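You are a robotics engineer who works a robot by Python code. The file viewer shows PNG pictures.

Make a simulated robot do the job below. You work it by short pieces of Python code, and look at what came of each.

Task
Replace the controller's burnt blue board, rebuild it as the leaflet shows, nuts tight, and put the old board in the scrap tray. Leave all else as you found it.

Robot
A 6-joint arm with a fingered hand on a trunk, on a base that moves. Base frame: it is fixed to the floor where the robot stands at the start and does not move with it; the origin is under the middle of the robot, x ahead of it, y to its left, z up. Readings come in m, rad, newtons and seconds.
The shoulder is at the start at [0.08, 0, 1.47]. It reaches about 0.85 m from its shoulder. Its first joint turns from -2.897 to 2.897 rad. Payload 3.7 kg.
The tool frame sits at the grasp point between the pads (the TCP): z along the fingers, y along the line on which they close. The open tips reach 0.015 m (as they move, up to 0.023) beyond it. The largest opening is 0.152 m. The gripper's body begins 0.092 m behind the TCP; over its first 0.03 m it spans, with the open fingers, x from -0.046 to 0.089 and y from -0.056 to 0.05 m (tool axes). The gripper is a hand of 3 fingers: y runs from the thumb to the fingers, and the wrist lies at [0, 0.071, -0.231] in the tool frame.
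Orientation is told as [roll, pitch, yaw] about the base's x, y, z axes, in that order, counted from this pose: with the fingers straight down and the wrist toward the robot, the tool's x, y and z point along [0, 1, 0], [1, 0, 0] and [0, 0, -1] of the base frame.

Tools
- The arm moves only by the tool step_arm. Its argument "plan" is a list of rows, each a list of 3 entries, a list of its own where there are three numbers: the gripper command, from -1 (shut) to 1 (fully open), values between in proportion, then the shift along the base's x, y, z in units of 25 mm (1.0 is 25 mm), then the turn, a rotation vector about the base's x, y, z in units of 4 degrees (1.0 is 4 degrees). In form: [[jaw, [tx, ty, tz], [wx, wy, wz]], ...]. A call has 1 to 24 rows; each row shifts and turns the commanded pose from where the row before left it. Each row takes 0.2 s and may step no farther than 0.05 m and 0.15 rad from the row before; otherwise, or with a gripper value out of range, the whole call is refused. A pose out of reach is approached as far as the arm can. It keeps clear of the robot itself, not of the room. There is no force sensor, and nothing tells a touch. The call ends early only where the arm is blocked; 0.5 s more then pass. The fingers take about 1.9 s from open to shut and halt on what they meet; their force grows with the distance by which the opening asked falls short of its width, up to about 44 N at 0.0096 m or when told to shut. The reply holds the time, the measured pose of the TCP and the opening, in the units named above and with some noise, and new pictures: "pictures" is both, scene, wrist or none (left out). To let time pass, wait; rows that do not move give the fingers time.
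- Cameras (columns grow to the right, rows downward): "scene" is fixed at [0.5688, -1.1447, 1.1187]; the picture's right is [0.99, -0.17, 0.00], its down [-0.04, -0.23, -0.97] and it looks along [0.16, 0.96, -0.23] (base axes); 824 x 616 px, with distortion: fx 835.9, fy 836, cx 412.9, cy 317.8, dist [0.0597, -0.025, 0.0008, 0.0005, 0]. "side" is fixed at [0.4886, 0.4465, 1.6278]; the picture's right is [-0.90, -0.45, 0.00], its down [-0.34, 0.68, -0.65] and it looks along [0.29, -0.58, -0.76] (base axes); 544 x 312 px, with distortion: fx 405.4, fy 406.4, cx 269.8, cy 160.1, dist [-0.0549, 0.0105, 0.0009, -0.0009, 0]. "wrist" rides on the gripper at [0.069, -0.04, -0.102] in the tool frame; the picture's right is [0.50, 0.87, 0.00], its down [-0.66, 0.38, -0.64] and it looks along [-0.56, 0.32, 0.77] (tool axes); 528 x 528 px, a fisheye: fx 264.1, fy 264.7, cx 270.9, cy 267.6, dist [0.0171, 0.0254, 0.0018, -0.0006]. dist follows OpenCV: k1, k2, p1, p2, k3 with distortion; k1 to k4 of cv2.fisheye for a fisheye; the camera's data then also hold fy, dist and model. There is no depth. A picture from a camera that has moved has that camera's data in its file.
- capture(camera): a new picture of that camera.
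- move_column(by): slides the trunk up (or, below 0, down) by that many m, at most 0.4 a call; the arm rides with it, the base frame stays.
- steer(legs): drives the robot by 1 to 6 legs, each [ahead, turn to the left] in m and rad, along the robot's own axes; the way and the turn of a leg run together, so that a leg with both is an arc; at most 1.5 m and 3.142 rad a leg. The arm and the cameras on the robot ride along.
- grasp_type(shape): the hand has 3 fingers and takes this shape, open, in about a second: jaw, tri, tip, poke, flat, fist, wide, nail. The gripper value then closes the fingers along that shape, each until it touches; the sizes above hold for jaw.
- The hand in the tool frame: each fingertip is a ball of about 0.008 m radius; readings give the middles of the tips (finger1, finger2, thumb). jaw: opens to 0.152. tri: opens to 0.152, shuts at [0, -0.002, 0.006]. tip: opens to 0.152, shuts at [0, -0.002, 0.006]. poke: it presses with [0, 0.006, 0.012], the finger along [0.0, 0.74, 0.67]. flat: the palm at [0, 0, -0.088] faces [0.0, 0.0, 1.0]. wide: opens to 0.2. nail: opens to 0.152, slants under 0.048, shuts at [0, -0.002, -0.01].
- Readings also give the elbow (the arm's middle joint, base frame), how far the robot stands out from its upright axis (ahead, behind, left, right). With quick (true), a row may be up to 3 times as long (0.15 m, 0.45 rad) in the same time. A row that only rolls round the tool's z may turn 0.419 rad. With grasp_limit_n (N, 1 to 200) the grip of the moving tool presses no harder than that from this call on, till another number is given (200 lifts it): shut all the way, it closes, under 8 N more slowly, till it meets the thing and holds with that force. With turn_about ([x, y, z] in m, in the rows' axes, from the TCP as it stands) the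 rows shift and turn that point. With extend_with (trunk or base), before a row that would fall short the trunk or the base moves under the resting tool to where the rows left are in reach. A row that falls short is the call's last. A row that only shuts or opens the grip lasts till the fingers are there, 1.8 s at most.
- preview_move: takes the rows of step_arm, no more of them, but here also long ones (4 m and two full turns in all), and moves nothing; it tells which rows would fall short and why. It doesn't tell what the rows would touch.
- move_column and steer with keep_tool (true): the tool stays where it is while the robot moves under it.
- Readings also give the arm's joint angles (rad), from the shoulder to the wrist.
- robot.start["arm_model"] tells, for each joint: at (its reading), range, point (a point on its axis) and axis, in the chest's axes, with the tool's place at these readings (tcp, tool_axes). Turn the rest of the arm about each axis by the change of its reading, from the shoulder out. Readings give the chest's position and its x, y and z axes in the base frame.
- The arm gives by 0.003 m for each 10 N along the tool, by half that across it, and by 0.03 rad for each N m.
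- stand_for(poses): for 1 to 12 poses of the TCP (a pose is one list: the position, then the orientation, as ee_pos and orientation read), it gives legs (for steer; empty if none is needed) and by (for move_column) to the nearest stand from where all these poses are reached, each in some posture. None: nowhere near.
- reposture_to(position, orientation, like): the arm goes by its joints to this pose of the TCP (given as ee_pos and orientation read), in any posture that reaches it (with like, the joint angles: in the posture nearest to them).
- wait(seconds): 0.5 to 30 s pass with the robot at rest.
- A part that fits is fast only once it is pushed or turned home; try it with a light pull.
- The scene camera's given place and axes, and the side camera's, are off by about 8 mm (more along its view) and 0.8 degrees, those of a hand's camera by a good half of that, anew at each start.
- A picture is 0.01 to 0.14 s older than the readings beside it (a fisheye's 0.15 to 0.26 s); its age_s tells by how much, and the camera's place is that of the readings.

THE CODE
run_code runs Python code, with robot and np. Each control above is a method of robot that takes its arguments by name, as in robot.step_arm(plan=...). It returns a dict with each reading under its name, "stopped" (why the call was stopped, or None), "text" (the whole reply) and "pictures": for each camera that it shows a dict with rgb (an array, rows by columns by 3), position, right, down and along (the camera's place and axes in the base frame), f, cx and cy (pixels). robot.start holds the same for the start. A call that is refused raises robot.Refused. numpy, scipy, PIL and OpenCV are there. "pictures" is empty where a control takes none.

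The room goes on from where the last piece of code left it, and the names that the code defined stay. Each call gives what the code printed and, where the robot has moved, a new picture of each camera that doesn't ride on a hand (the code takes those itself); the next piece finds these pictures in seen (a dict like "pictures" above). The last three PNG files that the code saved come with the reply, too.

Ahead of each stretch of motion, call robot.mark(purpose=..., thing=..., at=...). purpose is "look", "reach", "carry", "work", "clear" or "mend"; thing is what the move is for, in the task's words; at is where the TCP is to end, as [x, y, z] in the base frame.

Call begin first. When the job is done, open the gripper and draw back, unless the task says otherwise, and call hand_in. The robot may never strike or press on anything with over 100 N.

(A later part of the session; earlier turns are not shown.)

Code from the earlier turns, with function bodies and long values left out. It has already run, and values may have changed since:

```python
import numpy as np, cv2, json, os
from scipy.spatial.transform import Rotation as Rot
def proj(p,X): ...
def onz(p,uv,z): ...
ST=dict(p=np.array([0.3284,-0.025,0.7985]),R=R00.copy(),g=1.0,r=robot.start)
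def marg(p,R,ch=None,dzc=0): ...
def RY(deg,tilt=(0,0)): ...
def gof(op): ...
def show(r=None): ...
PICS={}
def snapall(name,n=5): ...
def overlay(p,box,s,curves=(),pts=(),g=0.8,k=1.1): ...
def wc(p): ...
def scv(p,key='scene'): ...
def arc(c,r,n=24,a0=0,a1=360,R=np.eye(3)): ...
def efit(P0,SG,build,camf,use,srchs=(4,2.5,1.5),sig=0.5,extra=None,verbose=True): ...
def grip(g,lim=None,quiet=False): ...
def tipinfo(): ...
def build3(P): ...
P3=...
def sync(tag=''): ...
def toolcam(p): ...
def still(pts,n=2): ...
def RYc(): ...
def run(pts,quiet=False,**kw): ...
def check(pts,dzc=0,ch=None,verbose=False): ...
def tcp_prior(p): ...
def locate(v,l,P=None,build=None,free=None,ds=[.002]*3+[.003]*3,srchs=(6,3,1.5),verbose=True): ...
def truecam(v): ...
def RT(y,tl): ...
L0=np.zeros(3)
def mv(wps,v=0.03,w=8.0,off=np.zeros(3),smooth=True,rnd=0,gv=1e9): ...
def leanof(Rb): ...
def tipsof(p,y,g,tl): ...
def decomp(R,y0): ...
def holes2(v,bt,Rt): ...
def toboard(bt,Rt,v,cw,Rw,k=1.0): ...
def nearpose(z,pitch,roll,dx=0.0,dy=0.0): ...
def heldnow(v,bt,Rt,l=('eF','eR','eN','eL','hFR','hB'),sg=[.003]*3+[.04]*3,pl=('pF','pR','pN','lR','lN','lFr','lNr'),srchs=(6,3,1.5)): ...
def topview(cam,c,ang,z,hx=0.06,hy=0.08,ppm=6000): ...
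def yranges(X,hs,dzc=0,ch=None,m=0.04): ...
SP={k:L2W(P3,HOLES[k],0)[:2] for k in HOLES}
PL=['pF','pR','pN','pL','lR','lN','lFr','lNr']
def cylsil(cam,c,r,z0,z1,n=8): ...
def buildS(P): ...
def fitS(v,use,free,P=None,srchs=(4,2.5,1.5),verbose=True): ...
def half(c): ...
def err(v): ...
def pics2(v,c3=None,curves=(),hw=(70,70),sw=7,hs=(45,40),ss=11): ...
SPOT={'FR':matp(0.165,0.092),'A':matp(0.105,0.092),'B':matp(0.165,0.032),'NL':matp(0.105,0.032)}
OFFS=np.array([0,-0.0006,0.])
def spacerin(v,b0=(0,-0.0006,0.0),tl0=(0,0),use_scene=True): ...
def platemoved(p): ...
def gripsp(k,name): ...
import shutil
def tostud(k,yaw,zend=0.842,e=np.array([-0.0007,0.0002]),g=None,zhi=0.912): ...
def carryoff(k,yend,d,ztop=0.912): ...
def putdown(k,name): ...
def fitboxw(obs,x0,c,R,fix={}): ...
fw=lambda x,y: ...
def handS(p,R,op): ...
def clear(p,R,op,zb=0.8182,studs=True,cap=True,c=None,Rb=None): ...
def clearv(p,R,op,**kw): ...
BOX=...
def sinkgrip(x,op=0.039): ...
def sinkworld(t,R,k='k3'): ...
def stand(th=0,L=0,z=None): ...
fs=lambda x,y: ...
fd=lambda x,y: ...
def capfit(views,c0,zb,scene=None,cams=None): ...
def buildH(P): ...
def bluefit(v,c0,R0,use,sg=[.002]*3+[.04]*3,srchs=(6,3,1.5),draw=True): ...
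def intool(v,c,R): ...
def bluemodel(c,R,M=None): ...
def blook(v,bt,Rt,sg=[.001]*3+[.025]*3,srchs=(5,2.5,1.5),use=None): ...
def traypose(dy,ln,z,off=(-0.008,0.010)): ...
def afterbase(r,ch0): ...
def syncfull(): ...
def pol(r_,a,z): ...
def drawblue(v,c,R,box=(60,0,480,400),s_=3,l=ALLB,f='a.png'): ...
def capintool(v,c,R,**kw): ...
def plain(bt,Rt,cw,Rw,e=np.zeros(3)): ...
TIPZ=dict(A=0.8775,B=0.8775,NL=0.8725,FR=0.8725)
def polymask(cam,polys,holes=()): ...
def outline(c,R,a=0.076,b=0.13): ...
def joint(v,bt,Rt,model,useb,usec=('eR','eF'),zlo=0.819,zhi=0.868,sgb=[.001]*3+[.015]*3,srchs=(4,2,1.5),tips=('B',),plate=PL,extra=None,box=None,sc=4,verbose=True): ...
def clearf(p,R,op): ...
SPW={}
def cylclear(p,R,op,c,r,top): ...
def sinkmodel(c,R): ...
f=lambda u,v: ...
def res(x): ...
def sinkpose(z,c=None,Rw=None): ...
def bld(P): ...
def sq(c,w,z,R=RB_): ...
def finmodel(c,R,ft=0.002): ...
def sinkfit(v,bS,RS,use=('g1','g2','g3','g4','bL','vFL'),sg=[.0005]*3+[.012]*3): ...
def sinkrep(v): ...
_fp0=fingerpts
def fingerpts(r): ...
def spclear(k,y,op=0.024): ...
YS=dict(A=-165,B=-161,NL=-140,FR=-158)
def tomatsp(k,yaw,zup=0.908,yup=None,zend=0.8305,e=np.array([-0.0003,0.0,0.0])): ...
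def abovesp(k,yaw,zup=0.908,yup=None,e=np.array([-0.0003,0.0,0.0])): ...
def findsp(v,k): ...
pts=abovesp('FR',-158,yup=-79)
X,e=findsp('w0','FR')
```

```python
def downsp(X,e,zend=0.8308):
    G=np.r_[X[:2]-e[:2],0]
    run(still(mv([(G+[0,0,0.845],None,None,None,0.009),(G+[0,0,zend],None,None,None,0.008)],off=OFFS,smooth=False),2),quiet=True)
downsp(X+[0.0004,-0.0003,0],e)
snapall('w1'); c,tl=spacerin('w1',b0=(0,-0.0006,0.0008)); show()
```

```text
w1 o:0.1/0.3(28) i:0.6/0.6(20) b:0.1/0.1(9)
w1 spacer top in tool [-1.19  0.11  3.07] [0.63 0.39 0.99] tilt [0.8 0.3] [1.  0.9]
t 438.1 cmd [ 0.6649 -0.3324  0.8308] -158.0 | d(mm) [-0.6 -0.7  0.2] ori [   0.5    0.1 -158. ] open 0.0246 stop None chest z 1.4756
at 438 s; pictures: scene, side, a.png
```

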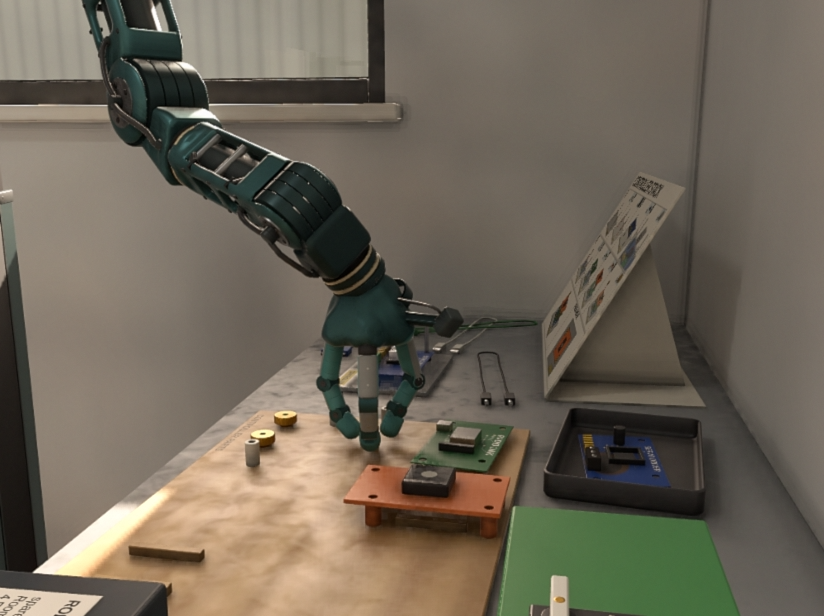

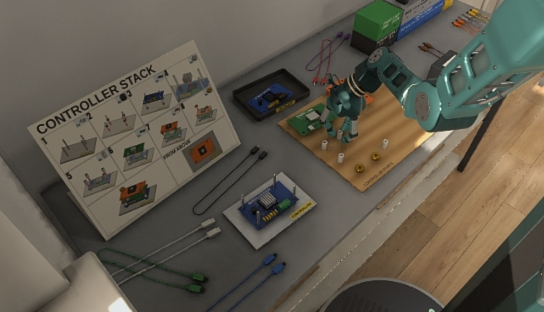

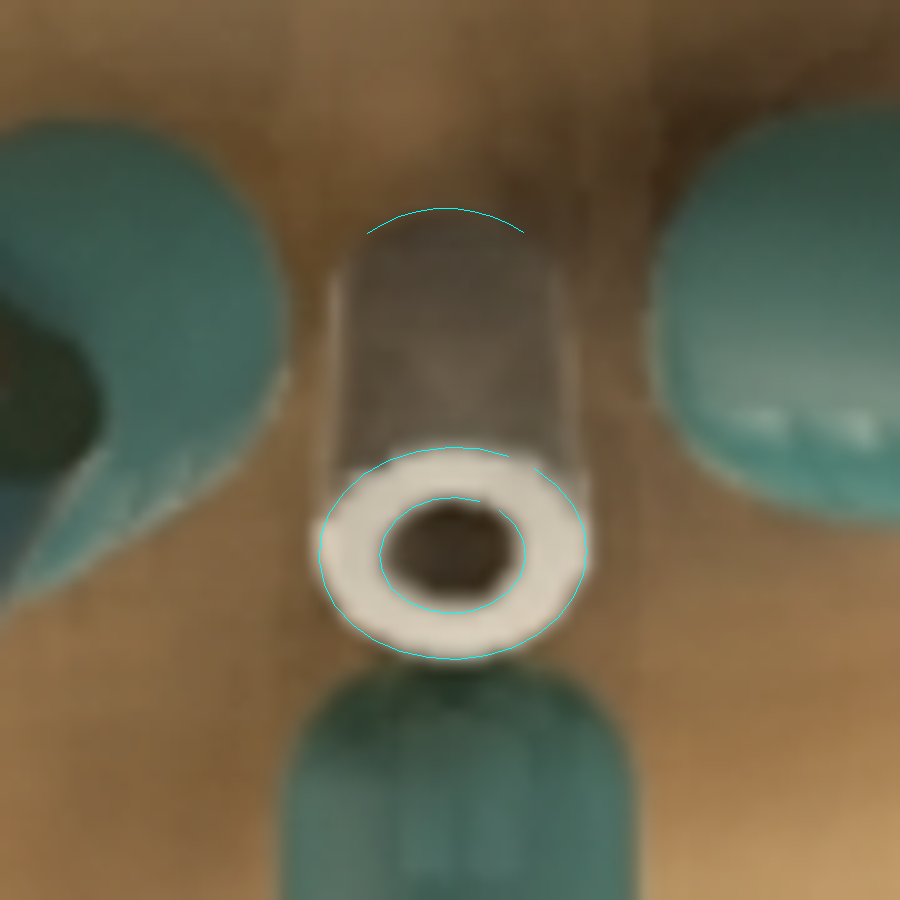

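```python
def spin(v,b0=(0,-0.0006,0.001),tl0=(0,0),sz=0.0005,stl=0.04,sxy=0.0015,save='a.png',bottom=True):
    tc=toolcam(PICS[v])
    def bld(P):
        Rr=Rot.from_rotvec([*P['tl'],0]).as_matrix(); c=P['c']; B={'o':arc(c,0.00710,28,R=Rr),'i':arc(c,0.0035,20,R=Rr)}
        B['b']=arc(c+Rr@[0,0,0.024],0.007,10,-75,15,R=Rr); return B
    Q,S=efit(dict(c=np.array(b0),tl=np.array(tl0,float)),dict(c=[sxy,sxy,sz],tl=stl),bld,lambda P,k:dict(tc),{v:['o','i']+(['b'] if bottom else [])},srchs=(4,2.5,1.5))
    bot=Q['c']+Rot.from_rotvec([*Q['tl'],0]).as_matrix()@[0,0,0.024]
    print(v,'top',np.round(Q['c']*1000,2),'tilt',np.round(np.degrees(Q['tl']),1),np.round(np.degrees(S['tl']),1),'bottom',np.round(bot*1000,2))
    B=bld(Q); u=proj(tc,[0,0,0.01])[0].astype(int); overlay(tc,(u[0]-45,u[1]-50,u[0]+45,u[1]+40),9,[B[k][0] for k in B]).save(save)
    return Q['c'],Q['tl'],bot
c,tl,bot=spin('w1')
grip(gof(0.009),6,quiet=True); run(still([(ST['p'],ST['yaw'],ST['g'],ST['tilt'])],0),quiet=True) if False else None
tipinfo(); snapall('w2'); c,tl,bot=spin('w2',b0=c,sz=0.0003)
```

```text
w1 o:0.5/0.5(28) i:0.1/0.2(20) b:0.1/0.1(9)
w1 top [ 0.07 -0.7   1.33] tilt [ 0.1 -0.7] [1.  0.8] bottom [-0.22 -0.74 25.33]
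tips [[12.3, 6.8, 6.2], [-11.2, 7.2, 6.1], [0.0, -11.3, 4.6]] centre [0.5 1.6] r 12.9
w2 o:0.2/0.2(10) i:0.2/0.3(20) b:0.1/0.1(6)
w2 top [-0.65  1.54  1.32] tilt [ 0.1 -0.8] [1.2 0.9] bottom [-0.99  1.5  25.32]
at 439 s; pictures: scene, side, a.png
```

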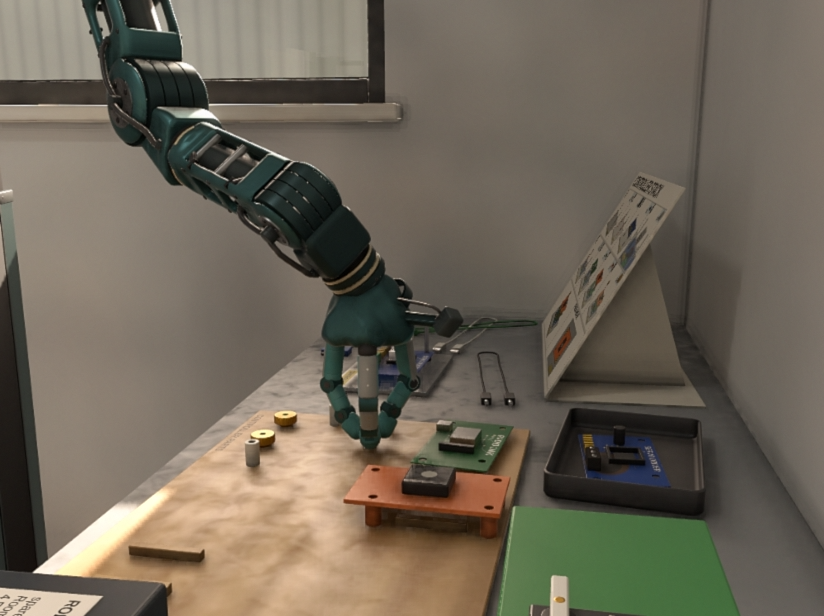

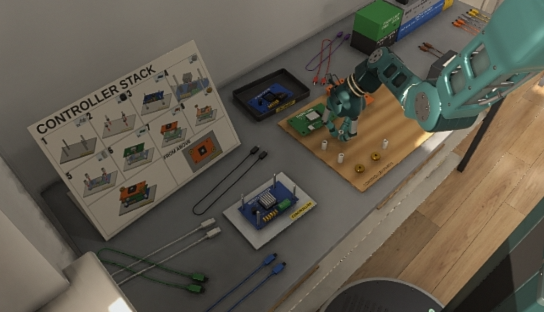

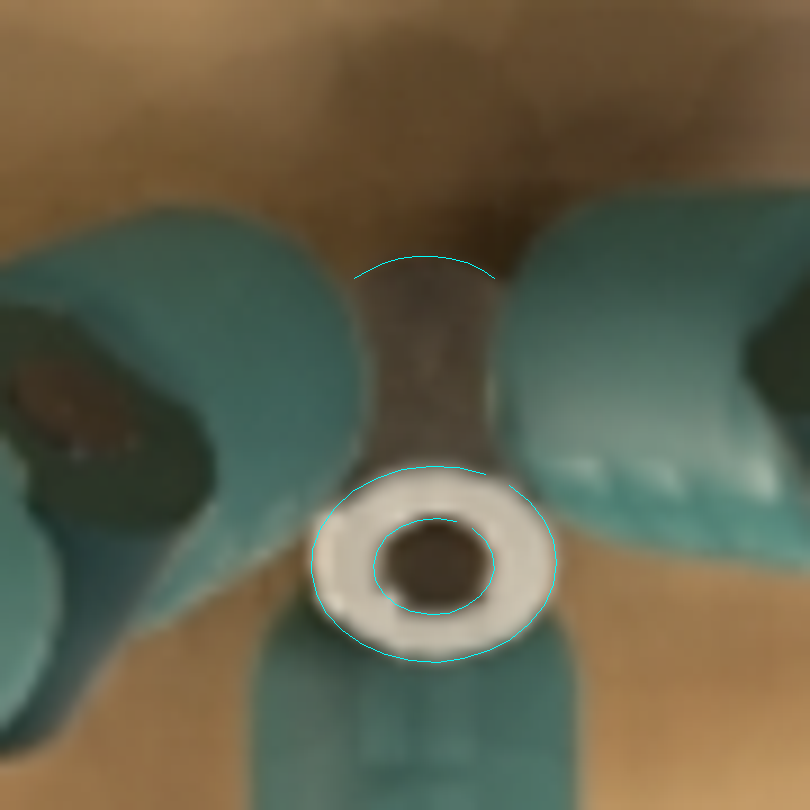

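```python
def carrysp(k,bot,e=np.zeros(3),gap=0.0035):
    g0=ST['p']+RYc()@bot; X=np.r_[SP[k],TIPZ[k]+gap]-e; u=(X-g0)[:2]; u=np.r_[u/np.linalg.norm(u),0]; mid=g0+(X-g0)*0.45; mid[2]=0.888
    return mv([(g0+[0,0,0.008],None,None,None,0.007),(g0+[0,0,0.034],None,None,None,0.016),(mid,(ST['yaw']+YS[k])/2,None,None,0.036),(np.r_[(X-0.018*u)[:2],0.889],YS[k],None,None,0.036),(np.r_[X[:2],max(X[2]+0.005,0.885)],None,None,None,0.013),(X,None,None,None,0.007)],off=bot,rnd=0.5,smooth=False)
def overstud(v,k,c,tl,sz=0.0003):
    Q,t,R=locate(v,PL,P3,build3,ds=[.002]*3+[.003,.003,.005])
    c,tl,bot=spin(v,b0=c,tl0=tl,sz=sz,stl=0.02)
    B=t+R@bot; T=t+R@c; print('bottom - stud',np.round((B-np.r_[SP[k],TIPZ[k]])*1000,2),'top - stud',np.round((T[:2]-SP[k])*1000,2))
    cam=truecam(v); Rr=R@Rot.from_rotvec([*tl,0]).as_matrix()
    cv=[arc(T,0.007,28,R=Rr)[0],arc(B,0.007,28,R=Rr)[0],(arc([*SP[k],TIPZ[k]],0.0016,12)[0],(255,255,0))]
    s=cylsil(cam,SP[k],0.003,0.82,TIPZ[k]-0.002,6)[0]; cv+=[(s[:6],(255,255,0)),(s[6:],(255,255,0))]
    u=proj(cam,B)[0].astype(int); overlay(cam,(u[0]-50,u[1]-65,u[0]+50,u[1]+55),9,cv).save('a.png')
    cs=scv(v); u=proj(cs,B)[0].astype(int); s=cylsil(cs,SP[k],0.003,0.82,TIPZ[k]-0.002,6)[0]; s2=cylsil(cs,B,0.007,B[2],B[2]+0.024,4)[0]
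    overlay(cs,(u[0]-30,u[1]-30,u[0]+30,u[1]+35),14,[(s[:6],(255,255,0)),(s[6:],(255,255,0)),s2[:4],s2[4:]]).save('b.png')
    return c,tl,bot,B,T
sync('grip')
robot.mark(purpose='carry',thing='white spacer',at=[*map(float,SP['FR']),0.843])
pts=carrysp('FR',bot); print(len(pts),check(pts))
run(still(pts,3)); sync()
snapall('w3'); c,tl,bot,B,T=overstud('w3','FR',c,tl)
```

```text
sync grip [0.8 0.3 0.6]
13 0.502
t 442.6 cmd [ 0.7486 -0.092   0.9013] -158.0 | d(mm) [-1.  -1.2 -0.6] ori [   0.5    0.1 -158. ] open 0.0122 stop None chest z 1.4756
w3 pF:0.0/0.1(20) pR:0.0/0.1(8) pN:-0.6/0.8(5) pL:0.1/0.1(5) lN:0.0/0.1(9)
w3 true-cmd mm [-0.52 -0.37  0.21] +- [0.34 0.38 0.48] rot deg [-0.23 -0.13 -0.06]
w3 o:0.6/0.6(4) i:0.5/0.5(20) b:0.2/0.2(6)
w3 top [-0.8   1.67  1.39] tilt [-0.2 -1.5] [1.  0.8] bottom [-1.43  1.76 25.38]
bottom - stud [-0.87 -0.17  3.65] top - stud [-0.61 -0.62]
at 443 s; pictures: scene, side, a.png, b.png
```

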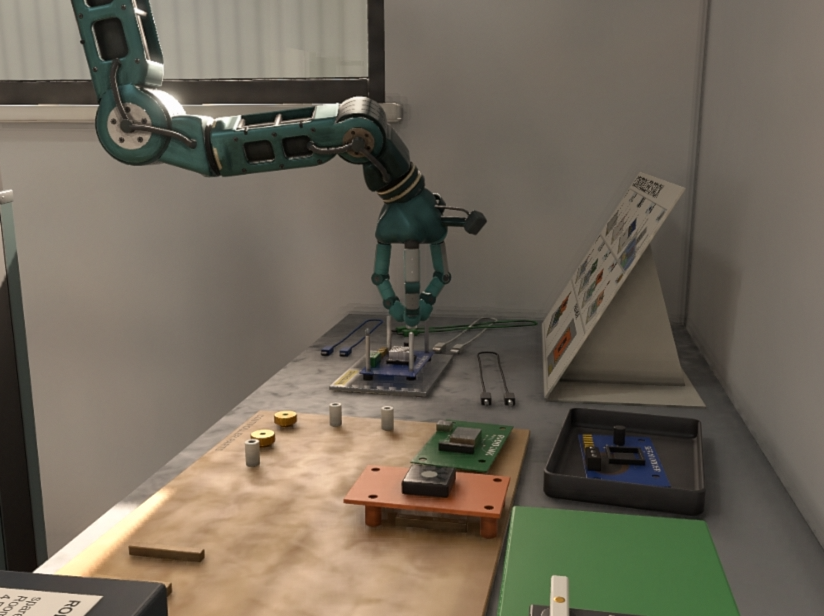

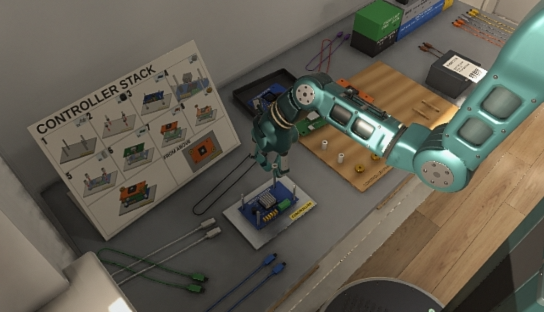

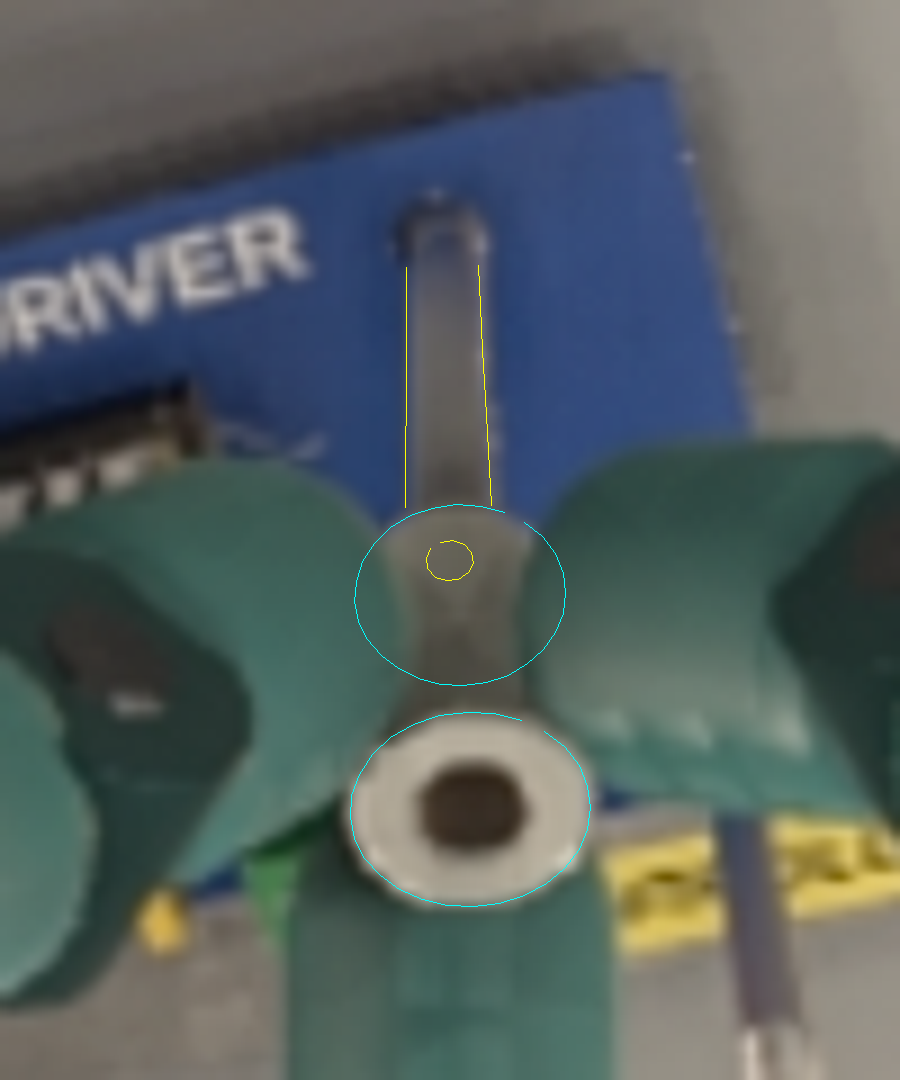

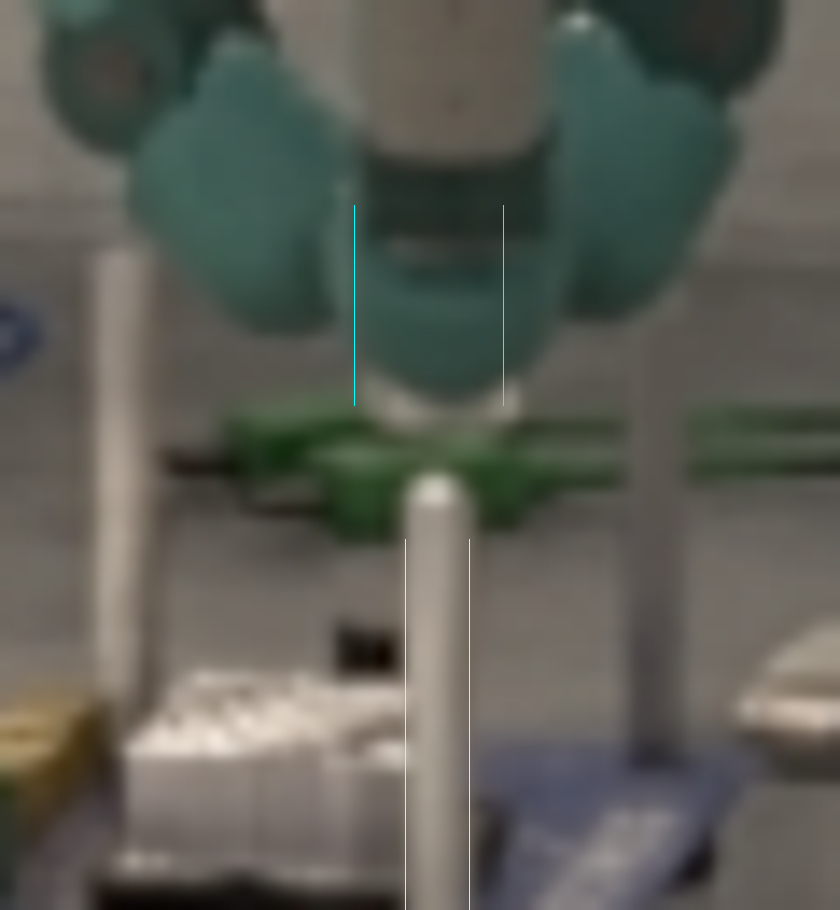

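```python
p0=ST['p']+[0.0001,0.0006,0]
run(still(mv([(p0+[0,0,-0.002],None,None,None,0.002),(p0+[0,0,-0.008],None,None,None,0.002),(p0+[0,0,-0.020],None,None,None,0.004)],smooth=False),2))
snapall('w4'); c,tl,bot,B,T=overstud('w4','FR',c,tl,sz=0.001)
```

```text
t 444.7 cmd [ 0.7487 -0.0914  0.8813] -158.0 | d(mm) [ 0.  -0.  -0.2] ori [   0.5    0.1 -158. ] open 0.0118 stop None chest z 1.4756
w4 pF:-0.0/0.2(20) pR:0.0/0.2(8) pN:-0.9/0.9(6) pL:0.0/0.0(6) lN:0.0/0.1(14) lFr:0.7/0.7(1) lNr:-0.0/0.1(4)
w4 true-cmd mm [-0.86 -0.58  0.66] +- [0.29 0.34 0.4 ] rot deg [-0.24 -0.1  -0.08]
w4 o:0.5/0.5(2) i:0.4/0.4(20) b:-0.0/0.1(7)
w4 top [-1.03  1.87  1.55] tilt [ 0.2 -1.1] [0.9 0.8] bottom [-1.48  1.79 25.54]
bottom - stud [ -1.17   0.26 -16.06] top - stud [-1.12 -0.09]
at 445 s; pictures: scene, side, a.png, b.png
```

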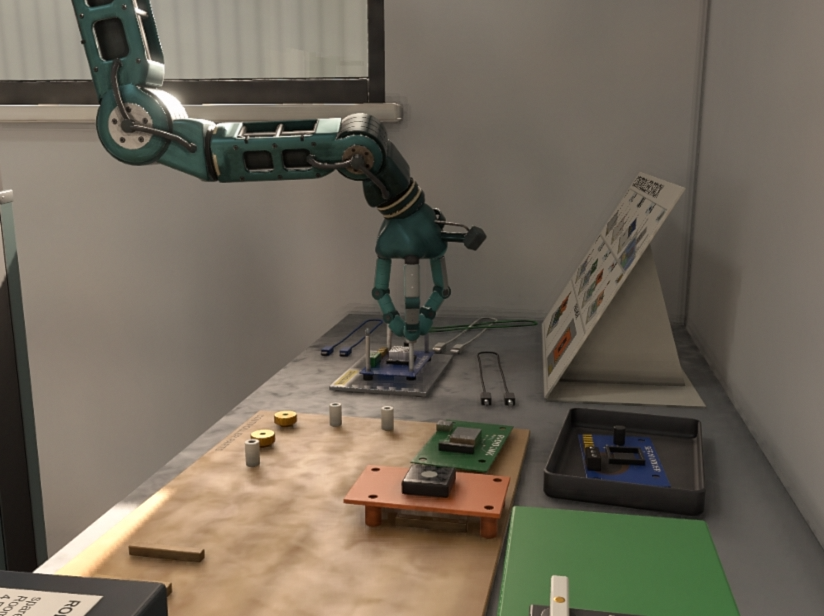

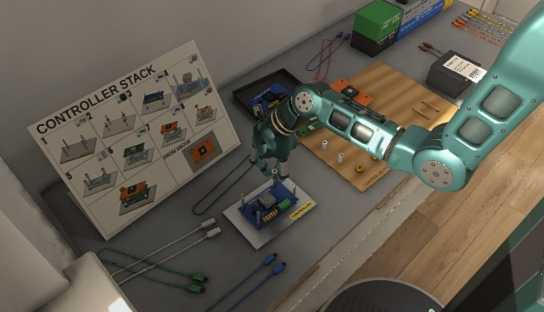

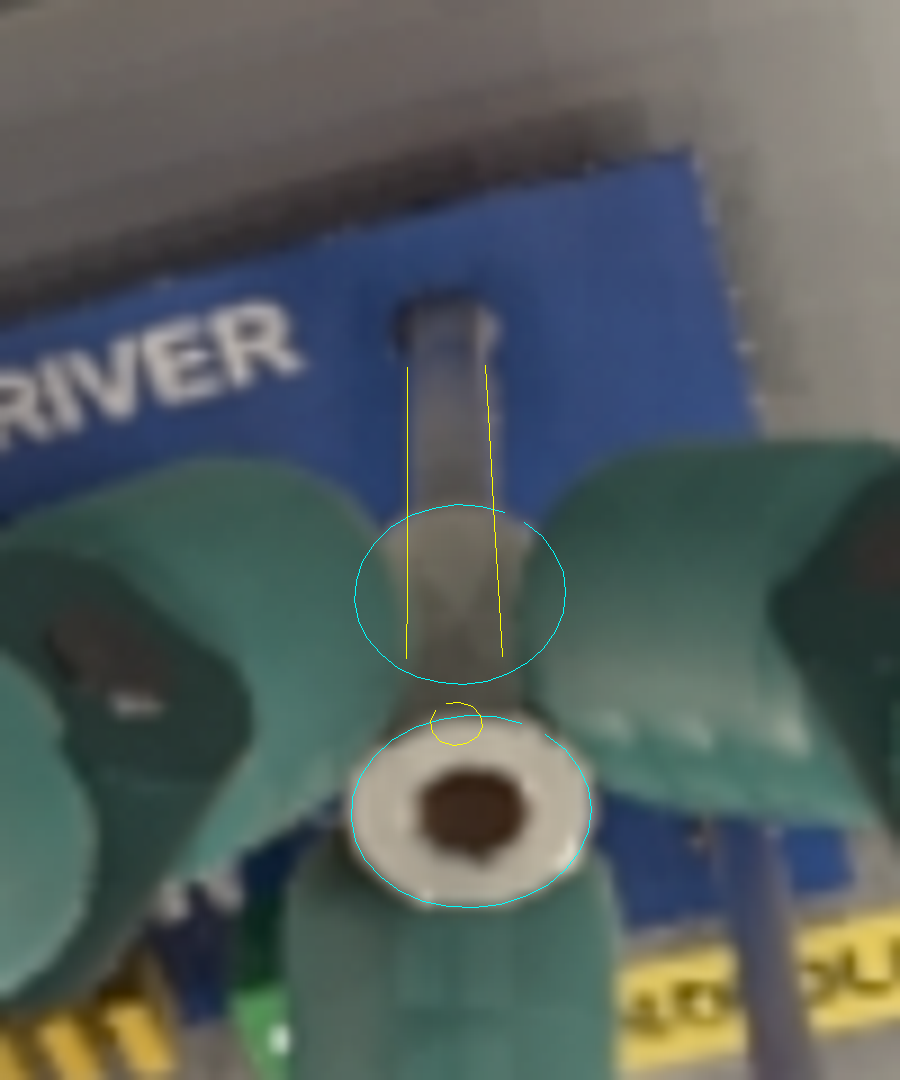

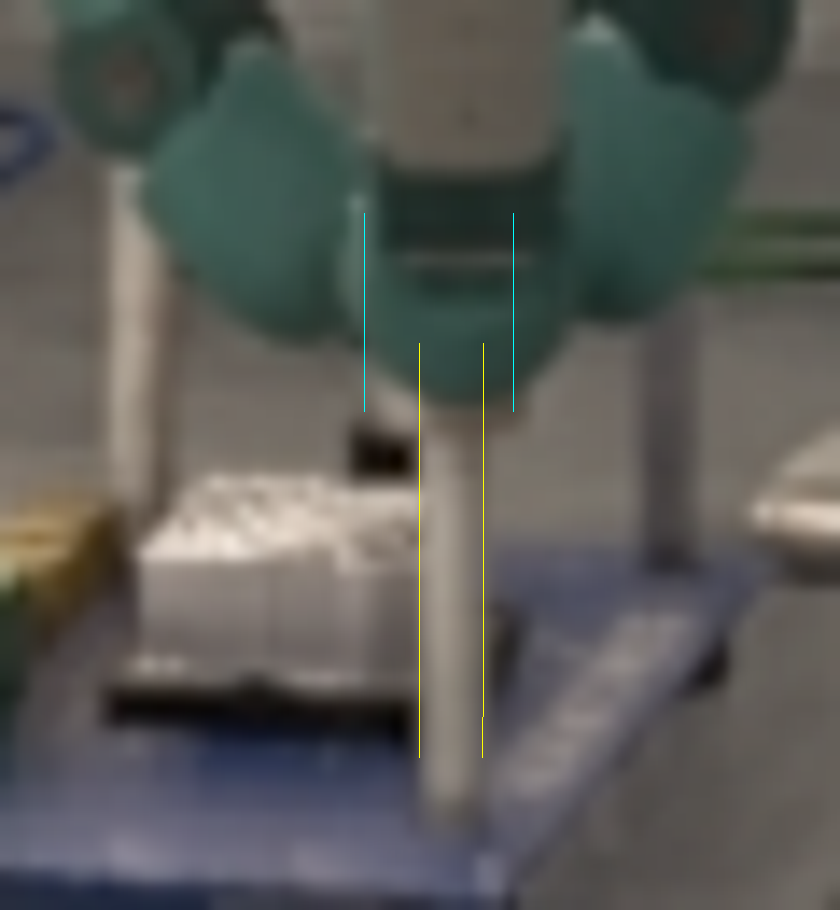

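```python
def seatsp(B,name,gap=0.0005):
    dz=B[2]-0.8182-gap; p0=ST['p'].copy()
    run(still(mv([(p0-[0,0,dz-0.005],None,None,None,0.009),(p0-[0,0,dz],None,None,None,0.004)],smooth=False),1),quiet=True)
    robot.mark(purpose='clear',thing='white spacer',at=[float(p0[0]),float(p0[1]),0.908])
    grip(gof(0.024),6); snapall(name)
    Q,t,R=locate(name,PL,P3,build3,ds=[.002]*3+[.003,.003,.005],verbose=False); return t,R
def seatpic(name,k):
    cam=truecam(name); c3=np.r_[SP[k],0.8422]; cv=[arc(c3,0.007,28)[0]]
    u=proj(cam,c3)[0].astype(int); overlay(cam,(u[0]-55,u[1]-65,u[0]+55,u[1]+55),7,cv).save('c.png')
t,R=seatsp(B,'w5'); seatpic('w5','FR')
cs=scv('w5')
for k in('B','NL','A'): print(k,proj(cs,SPW[k]))
overlay(cs,(230,330,450,480),5,[arc(SPW[k],0.007,20)[0] for k in('B','NL','A')]).save('b.png')
```

```text
t 447.5 cmd [ 0.7487 -0.0914  0.8436] -158.0 | d(mm) [-1.1 -0.8  0.2] ori [   0.5    0.1 -158. ] open 0.0239 stop None chest z 1.4756
w5 true-cmd mm [-0.14 -0.55  0.66] +- [0.25 0.24 0.4 ] rot deg [-0.2  -0.15 -0.12]
B [[387.8775 408.5063]]
NL [[335.9136 404.6922]]
A [[252.9669 442.6333]]
at 448 s; pictures: scene, side, c.png, b.png
```

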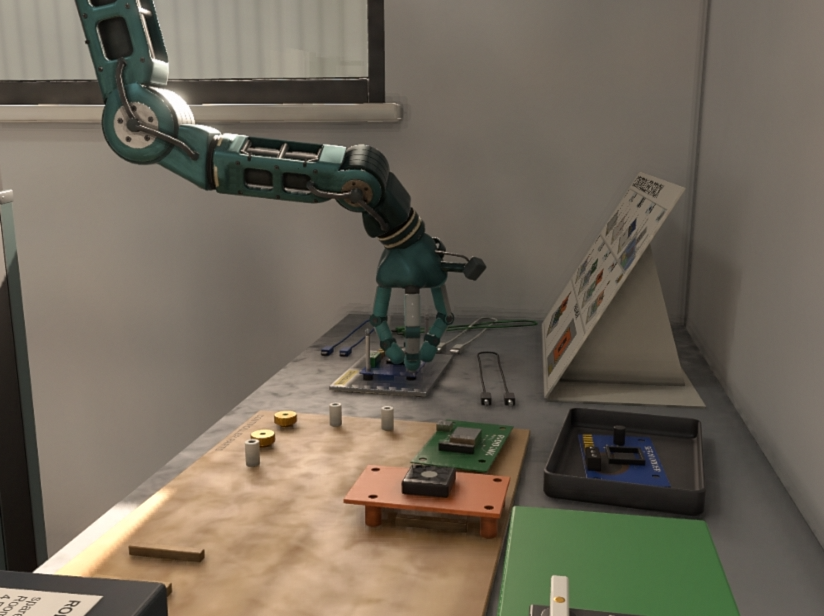

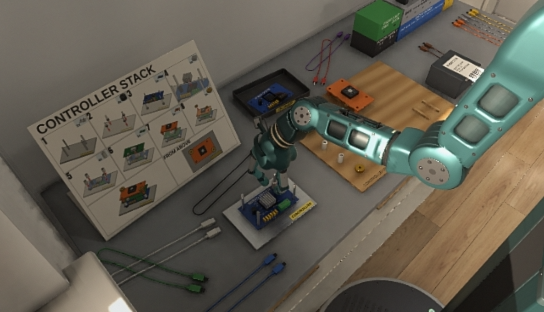

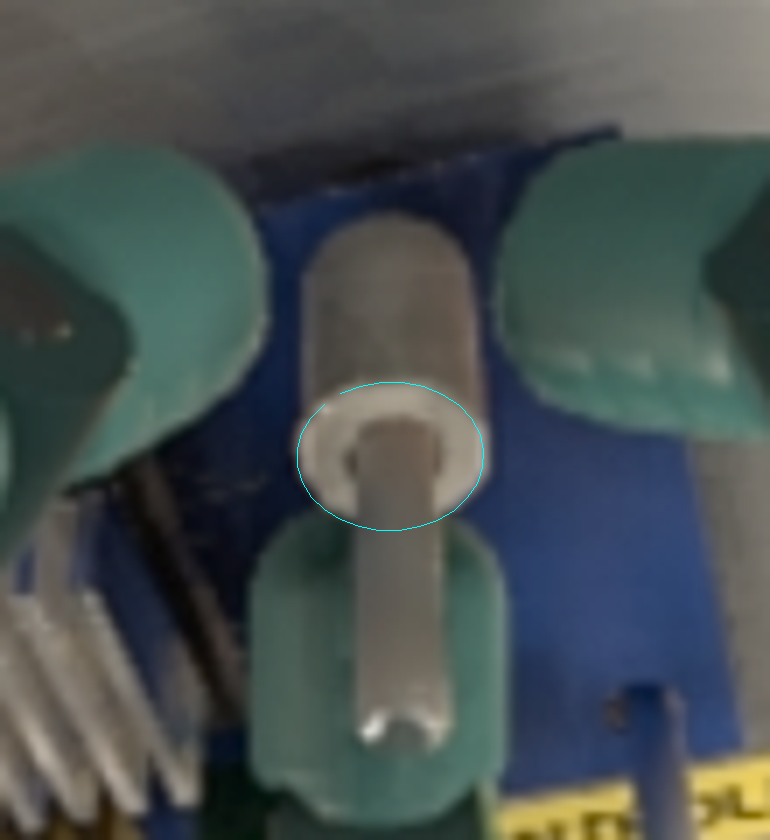

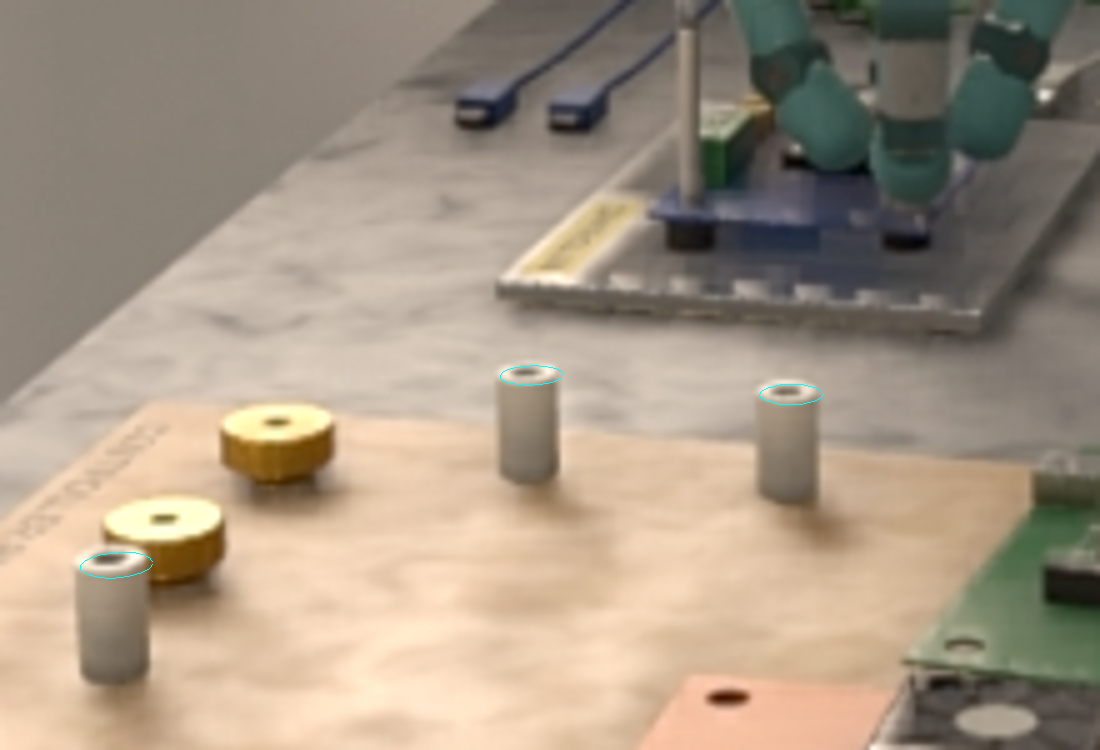

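```python
def fetch(k,n,yawm=None):
    yawm=YS[k] if yawm is None else yawm
    sync('go'); pts=abovesp(k,yawm); m=check(pts); assert m>0.05,m
    robot.mark(purpose='reach',thing='white spacer',at=[float(a) for a in SPW[k]])
    run(still(pts,2),quiet=True); sync('above')
    snapall(n+'0'); X,e=findsp(n+'0',k); shutil.copy('a.png','c.png'); assert np.linalg.norm(X-SPW[k])<0.0045
    downsp(X+[0.0003,-0.0003,0],e)
    snapall(n+'1'); c,tl,bot=spin(n+'1',save='c.png'); assert np.linalg.norm(c[:2]-OFFS[:2])<0.002 and np.abs(np.degrees(tl)).max()<3
    grip(gof(0.009),6,quiet=True); tipinfo(); snapall(n+'2'); c,tl,bot=spin(n+'2',b0=c,sz=0.0003,save='c.png'); assert np.abs(np.degrees(tl)).max()<4
    sync('grip')
    robot.mark(purpose='carry',thing='white spacer',at=[*map(float,SP[k]),0.843])
    pts=carrysp(k,bot,e=np.array([0.0003,-0.0006,0])); m=check(pts); assert m>0.05,m
    run(still(pts,3)); sync()
    snapall(n+'3'); return overstud(n+'3',k,c,tl)
for k in('B','NL'): SPW[k]=SPW[k]+[-0.0015,0.0012,0]
c,tl,bot,B,T=fetch('B','x')
```

```text
sync above [ 0.1  0.3 -0.5]
x0 o:-0.4/0.4(28) i:-0.8/0.8(20) s:0.0/0.3(12)
spacer [ 0.6903 -0.2768] vs expected [ 1.  -0.6] arm err [-0.2  0.2  0.1]
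x1 o:0.4/0.4(26) i:0.2/0.2(20) b:0.3/0.3(8)
x1 top [-1.04 -0.32  1.24] tilt [-0.4 -0.6] [1.1 1. ] bottom [-1.3  -0.16 25.24]
tips [[11.4, 6.4, 5.0], [-10.9, 6.3, 4.4], [-0.2, -12.7, 5.1]] centre [0.3 0.1] r 12.8
x2 o:0.4/0.4(6) i:0.2/0.2(20) b:0.2/0.2(3)
x2 top [-1.21  0.73  1.26] tilt [ 0.3 -0.3] [2.1 1. ] bottom [-1.32  0.62 25.26]
t 456.3 cmd [ 0.7847 -0.0027  0.9063] -161.0 | d(mm) [-0.6 -0.6  0.6] ori [   0.4    0.3 -160.9] open 0.0124 stop None chest z 1.4756
sync  [-0.5 -0.4  0.1]
x3 pF:-0.1/0.1(20) pR:-0.0/0.1(14) pN:-0.9/0.9(5) pL:0.2/0.2(5) lR:0.3/0.3(7) lN:-0.0/0.1(9) lFr:0.4/0.4(4) lNr:-0.0/0.8(3)
x3 true-cmd mm [ 0.89 -0.26  1.03] +- [0.33 0.46 0.5 ] rot deg [-0.13 -0.23  0.08]
x3 o:0.4/0.4(3) i:0.2/0.2(20) b:0.3/0.4(6)
x3 top [-0.81  0.98  1.32] tilt [-0.1 -0.5] [1.  0.8] bottom [-1.    1.02 25.32]
bottom - stud [-0.09 -0.51  4.58] top - stud [-0.09 -0.62]
at 456 s; pictures: scene, side, c.png, a.png, b.png
```

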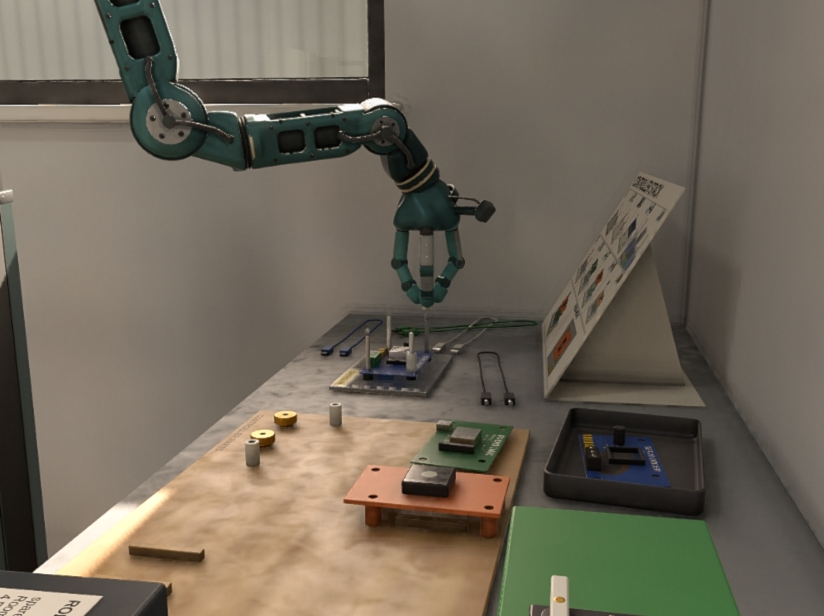

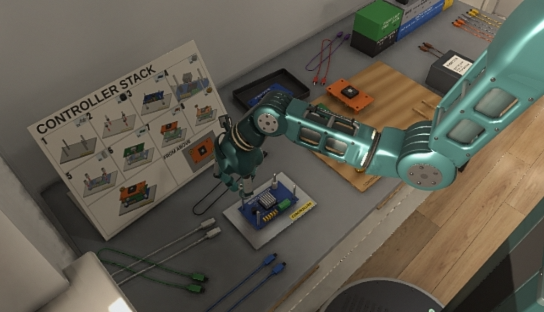

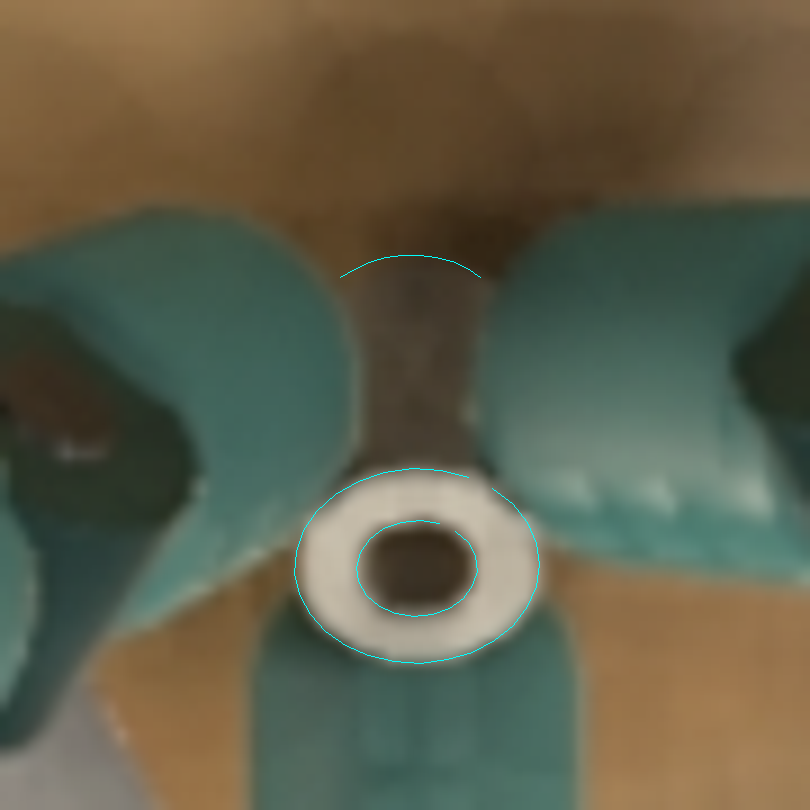

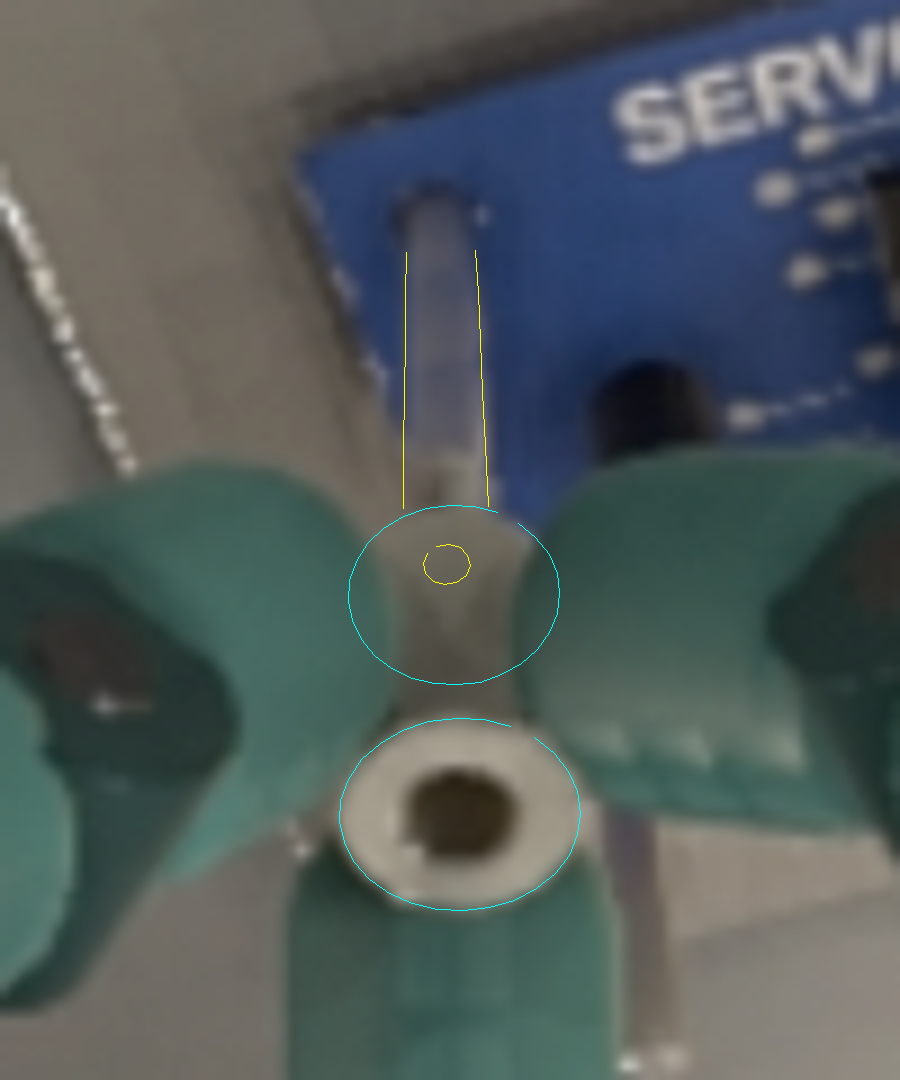

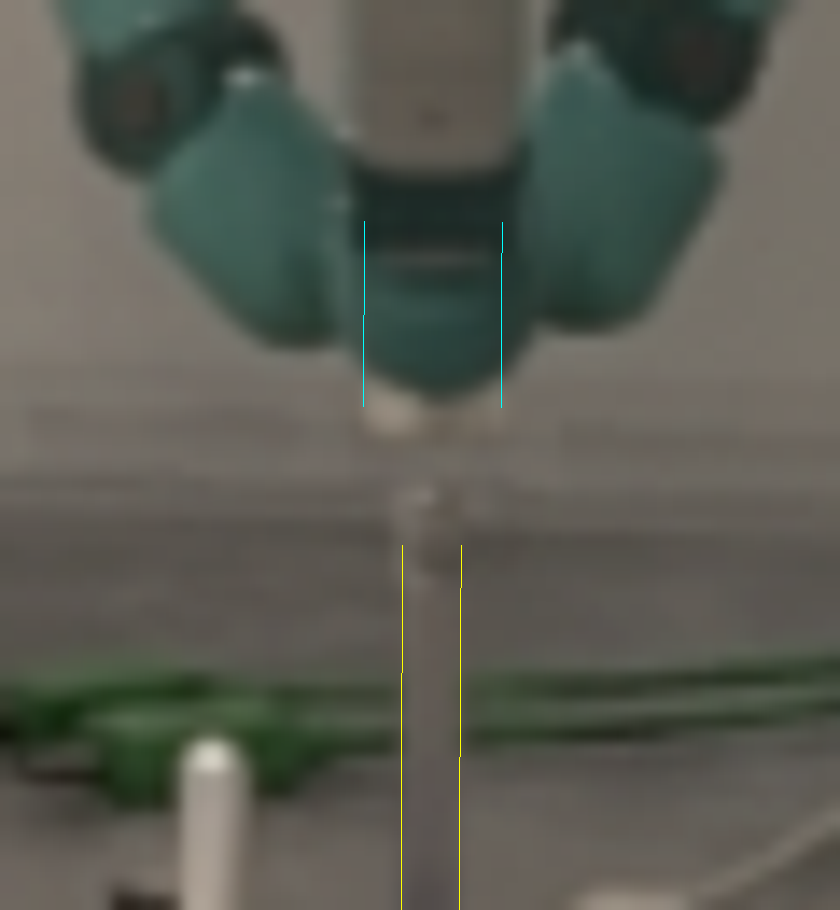

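```python
def thread(k,n,c,tl,d):
    p0=ST['p']+np.r_[d,0]
    run(still(mv([(p0+[0,0,-0.002],None,None,None,0.002),(p0+[0,0,-0.009],None,None,None,0.0022),(p0+[0,0,-0.021],None,None,None,0.004)],smooth=False),2),quiet=True)
    snapall(n+'4'); c2,tl2,bot,B,T=overstud(n+'4',k,c,tl,sz=0.001)
    print('moved',np.round((c2-c)*1000,1),np.round(np.degrees(tl2-tl),1))
    assert np.linalg.norm(c2-c)<0.0012 and np.abs(np.degrees(tl2-tl)).max()<2.5 and B[2]<TIPZ[k]-0.014
    return B
B=thread('B','x',c,tl,[-0.0002,0.0006])
t,R=seatsp(B,'x5'); seatpic('x5','B')
```

```text
x4 pF:-0.0/0.1(20) pR:-0.0/0.1(14) pN:-0.9/0.9(8) pL:0.3/0.3(4) lR:0.3/0.3(7) lN:-0.0/0.0(8) lFr:0.5/0.6(4) lNr:0.1/0.1(2)
x4 true-cmd mm [ 0.63 -0.55  0.74] +- [0.28 0.42 0.48] rot deg [-0.15 -0.22  0.15]
x4 o:0.1/0.1(3) i:0.2/0.2(20) b:-0.1/0.2(7)
x4 top [-0.96  1.26  1.38] tilt [ 0.2 -0.1] [0.9 0.8] bottom [-1.02  1.15 25.38]
bottom - stud [ -0.68  -0.24 -16.77] top - stud [-0.85 -0.27]
moved [-0.2  0.3  0.1] [0.3 0.3]
t 462.0 cmd [ 0.784  -0.0025  0.8433] -161.0 | d(mm) [ 1.7 -0.3 -0.6] ori [   0.4    0.3 -160.9] open 0.025 stop None chest z 1.4756
x5 true-cmd mm [ 1.01 -0.37  1.2 ] +- [0.21 0.37 0.36] rot deg [-0.07 -0.21  0.27]
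at 462 s; pictures: scene, side, a.png, b.png, c.png
```

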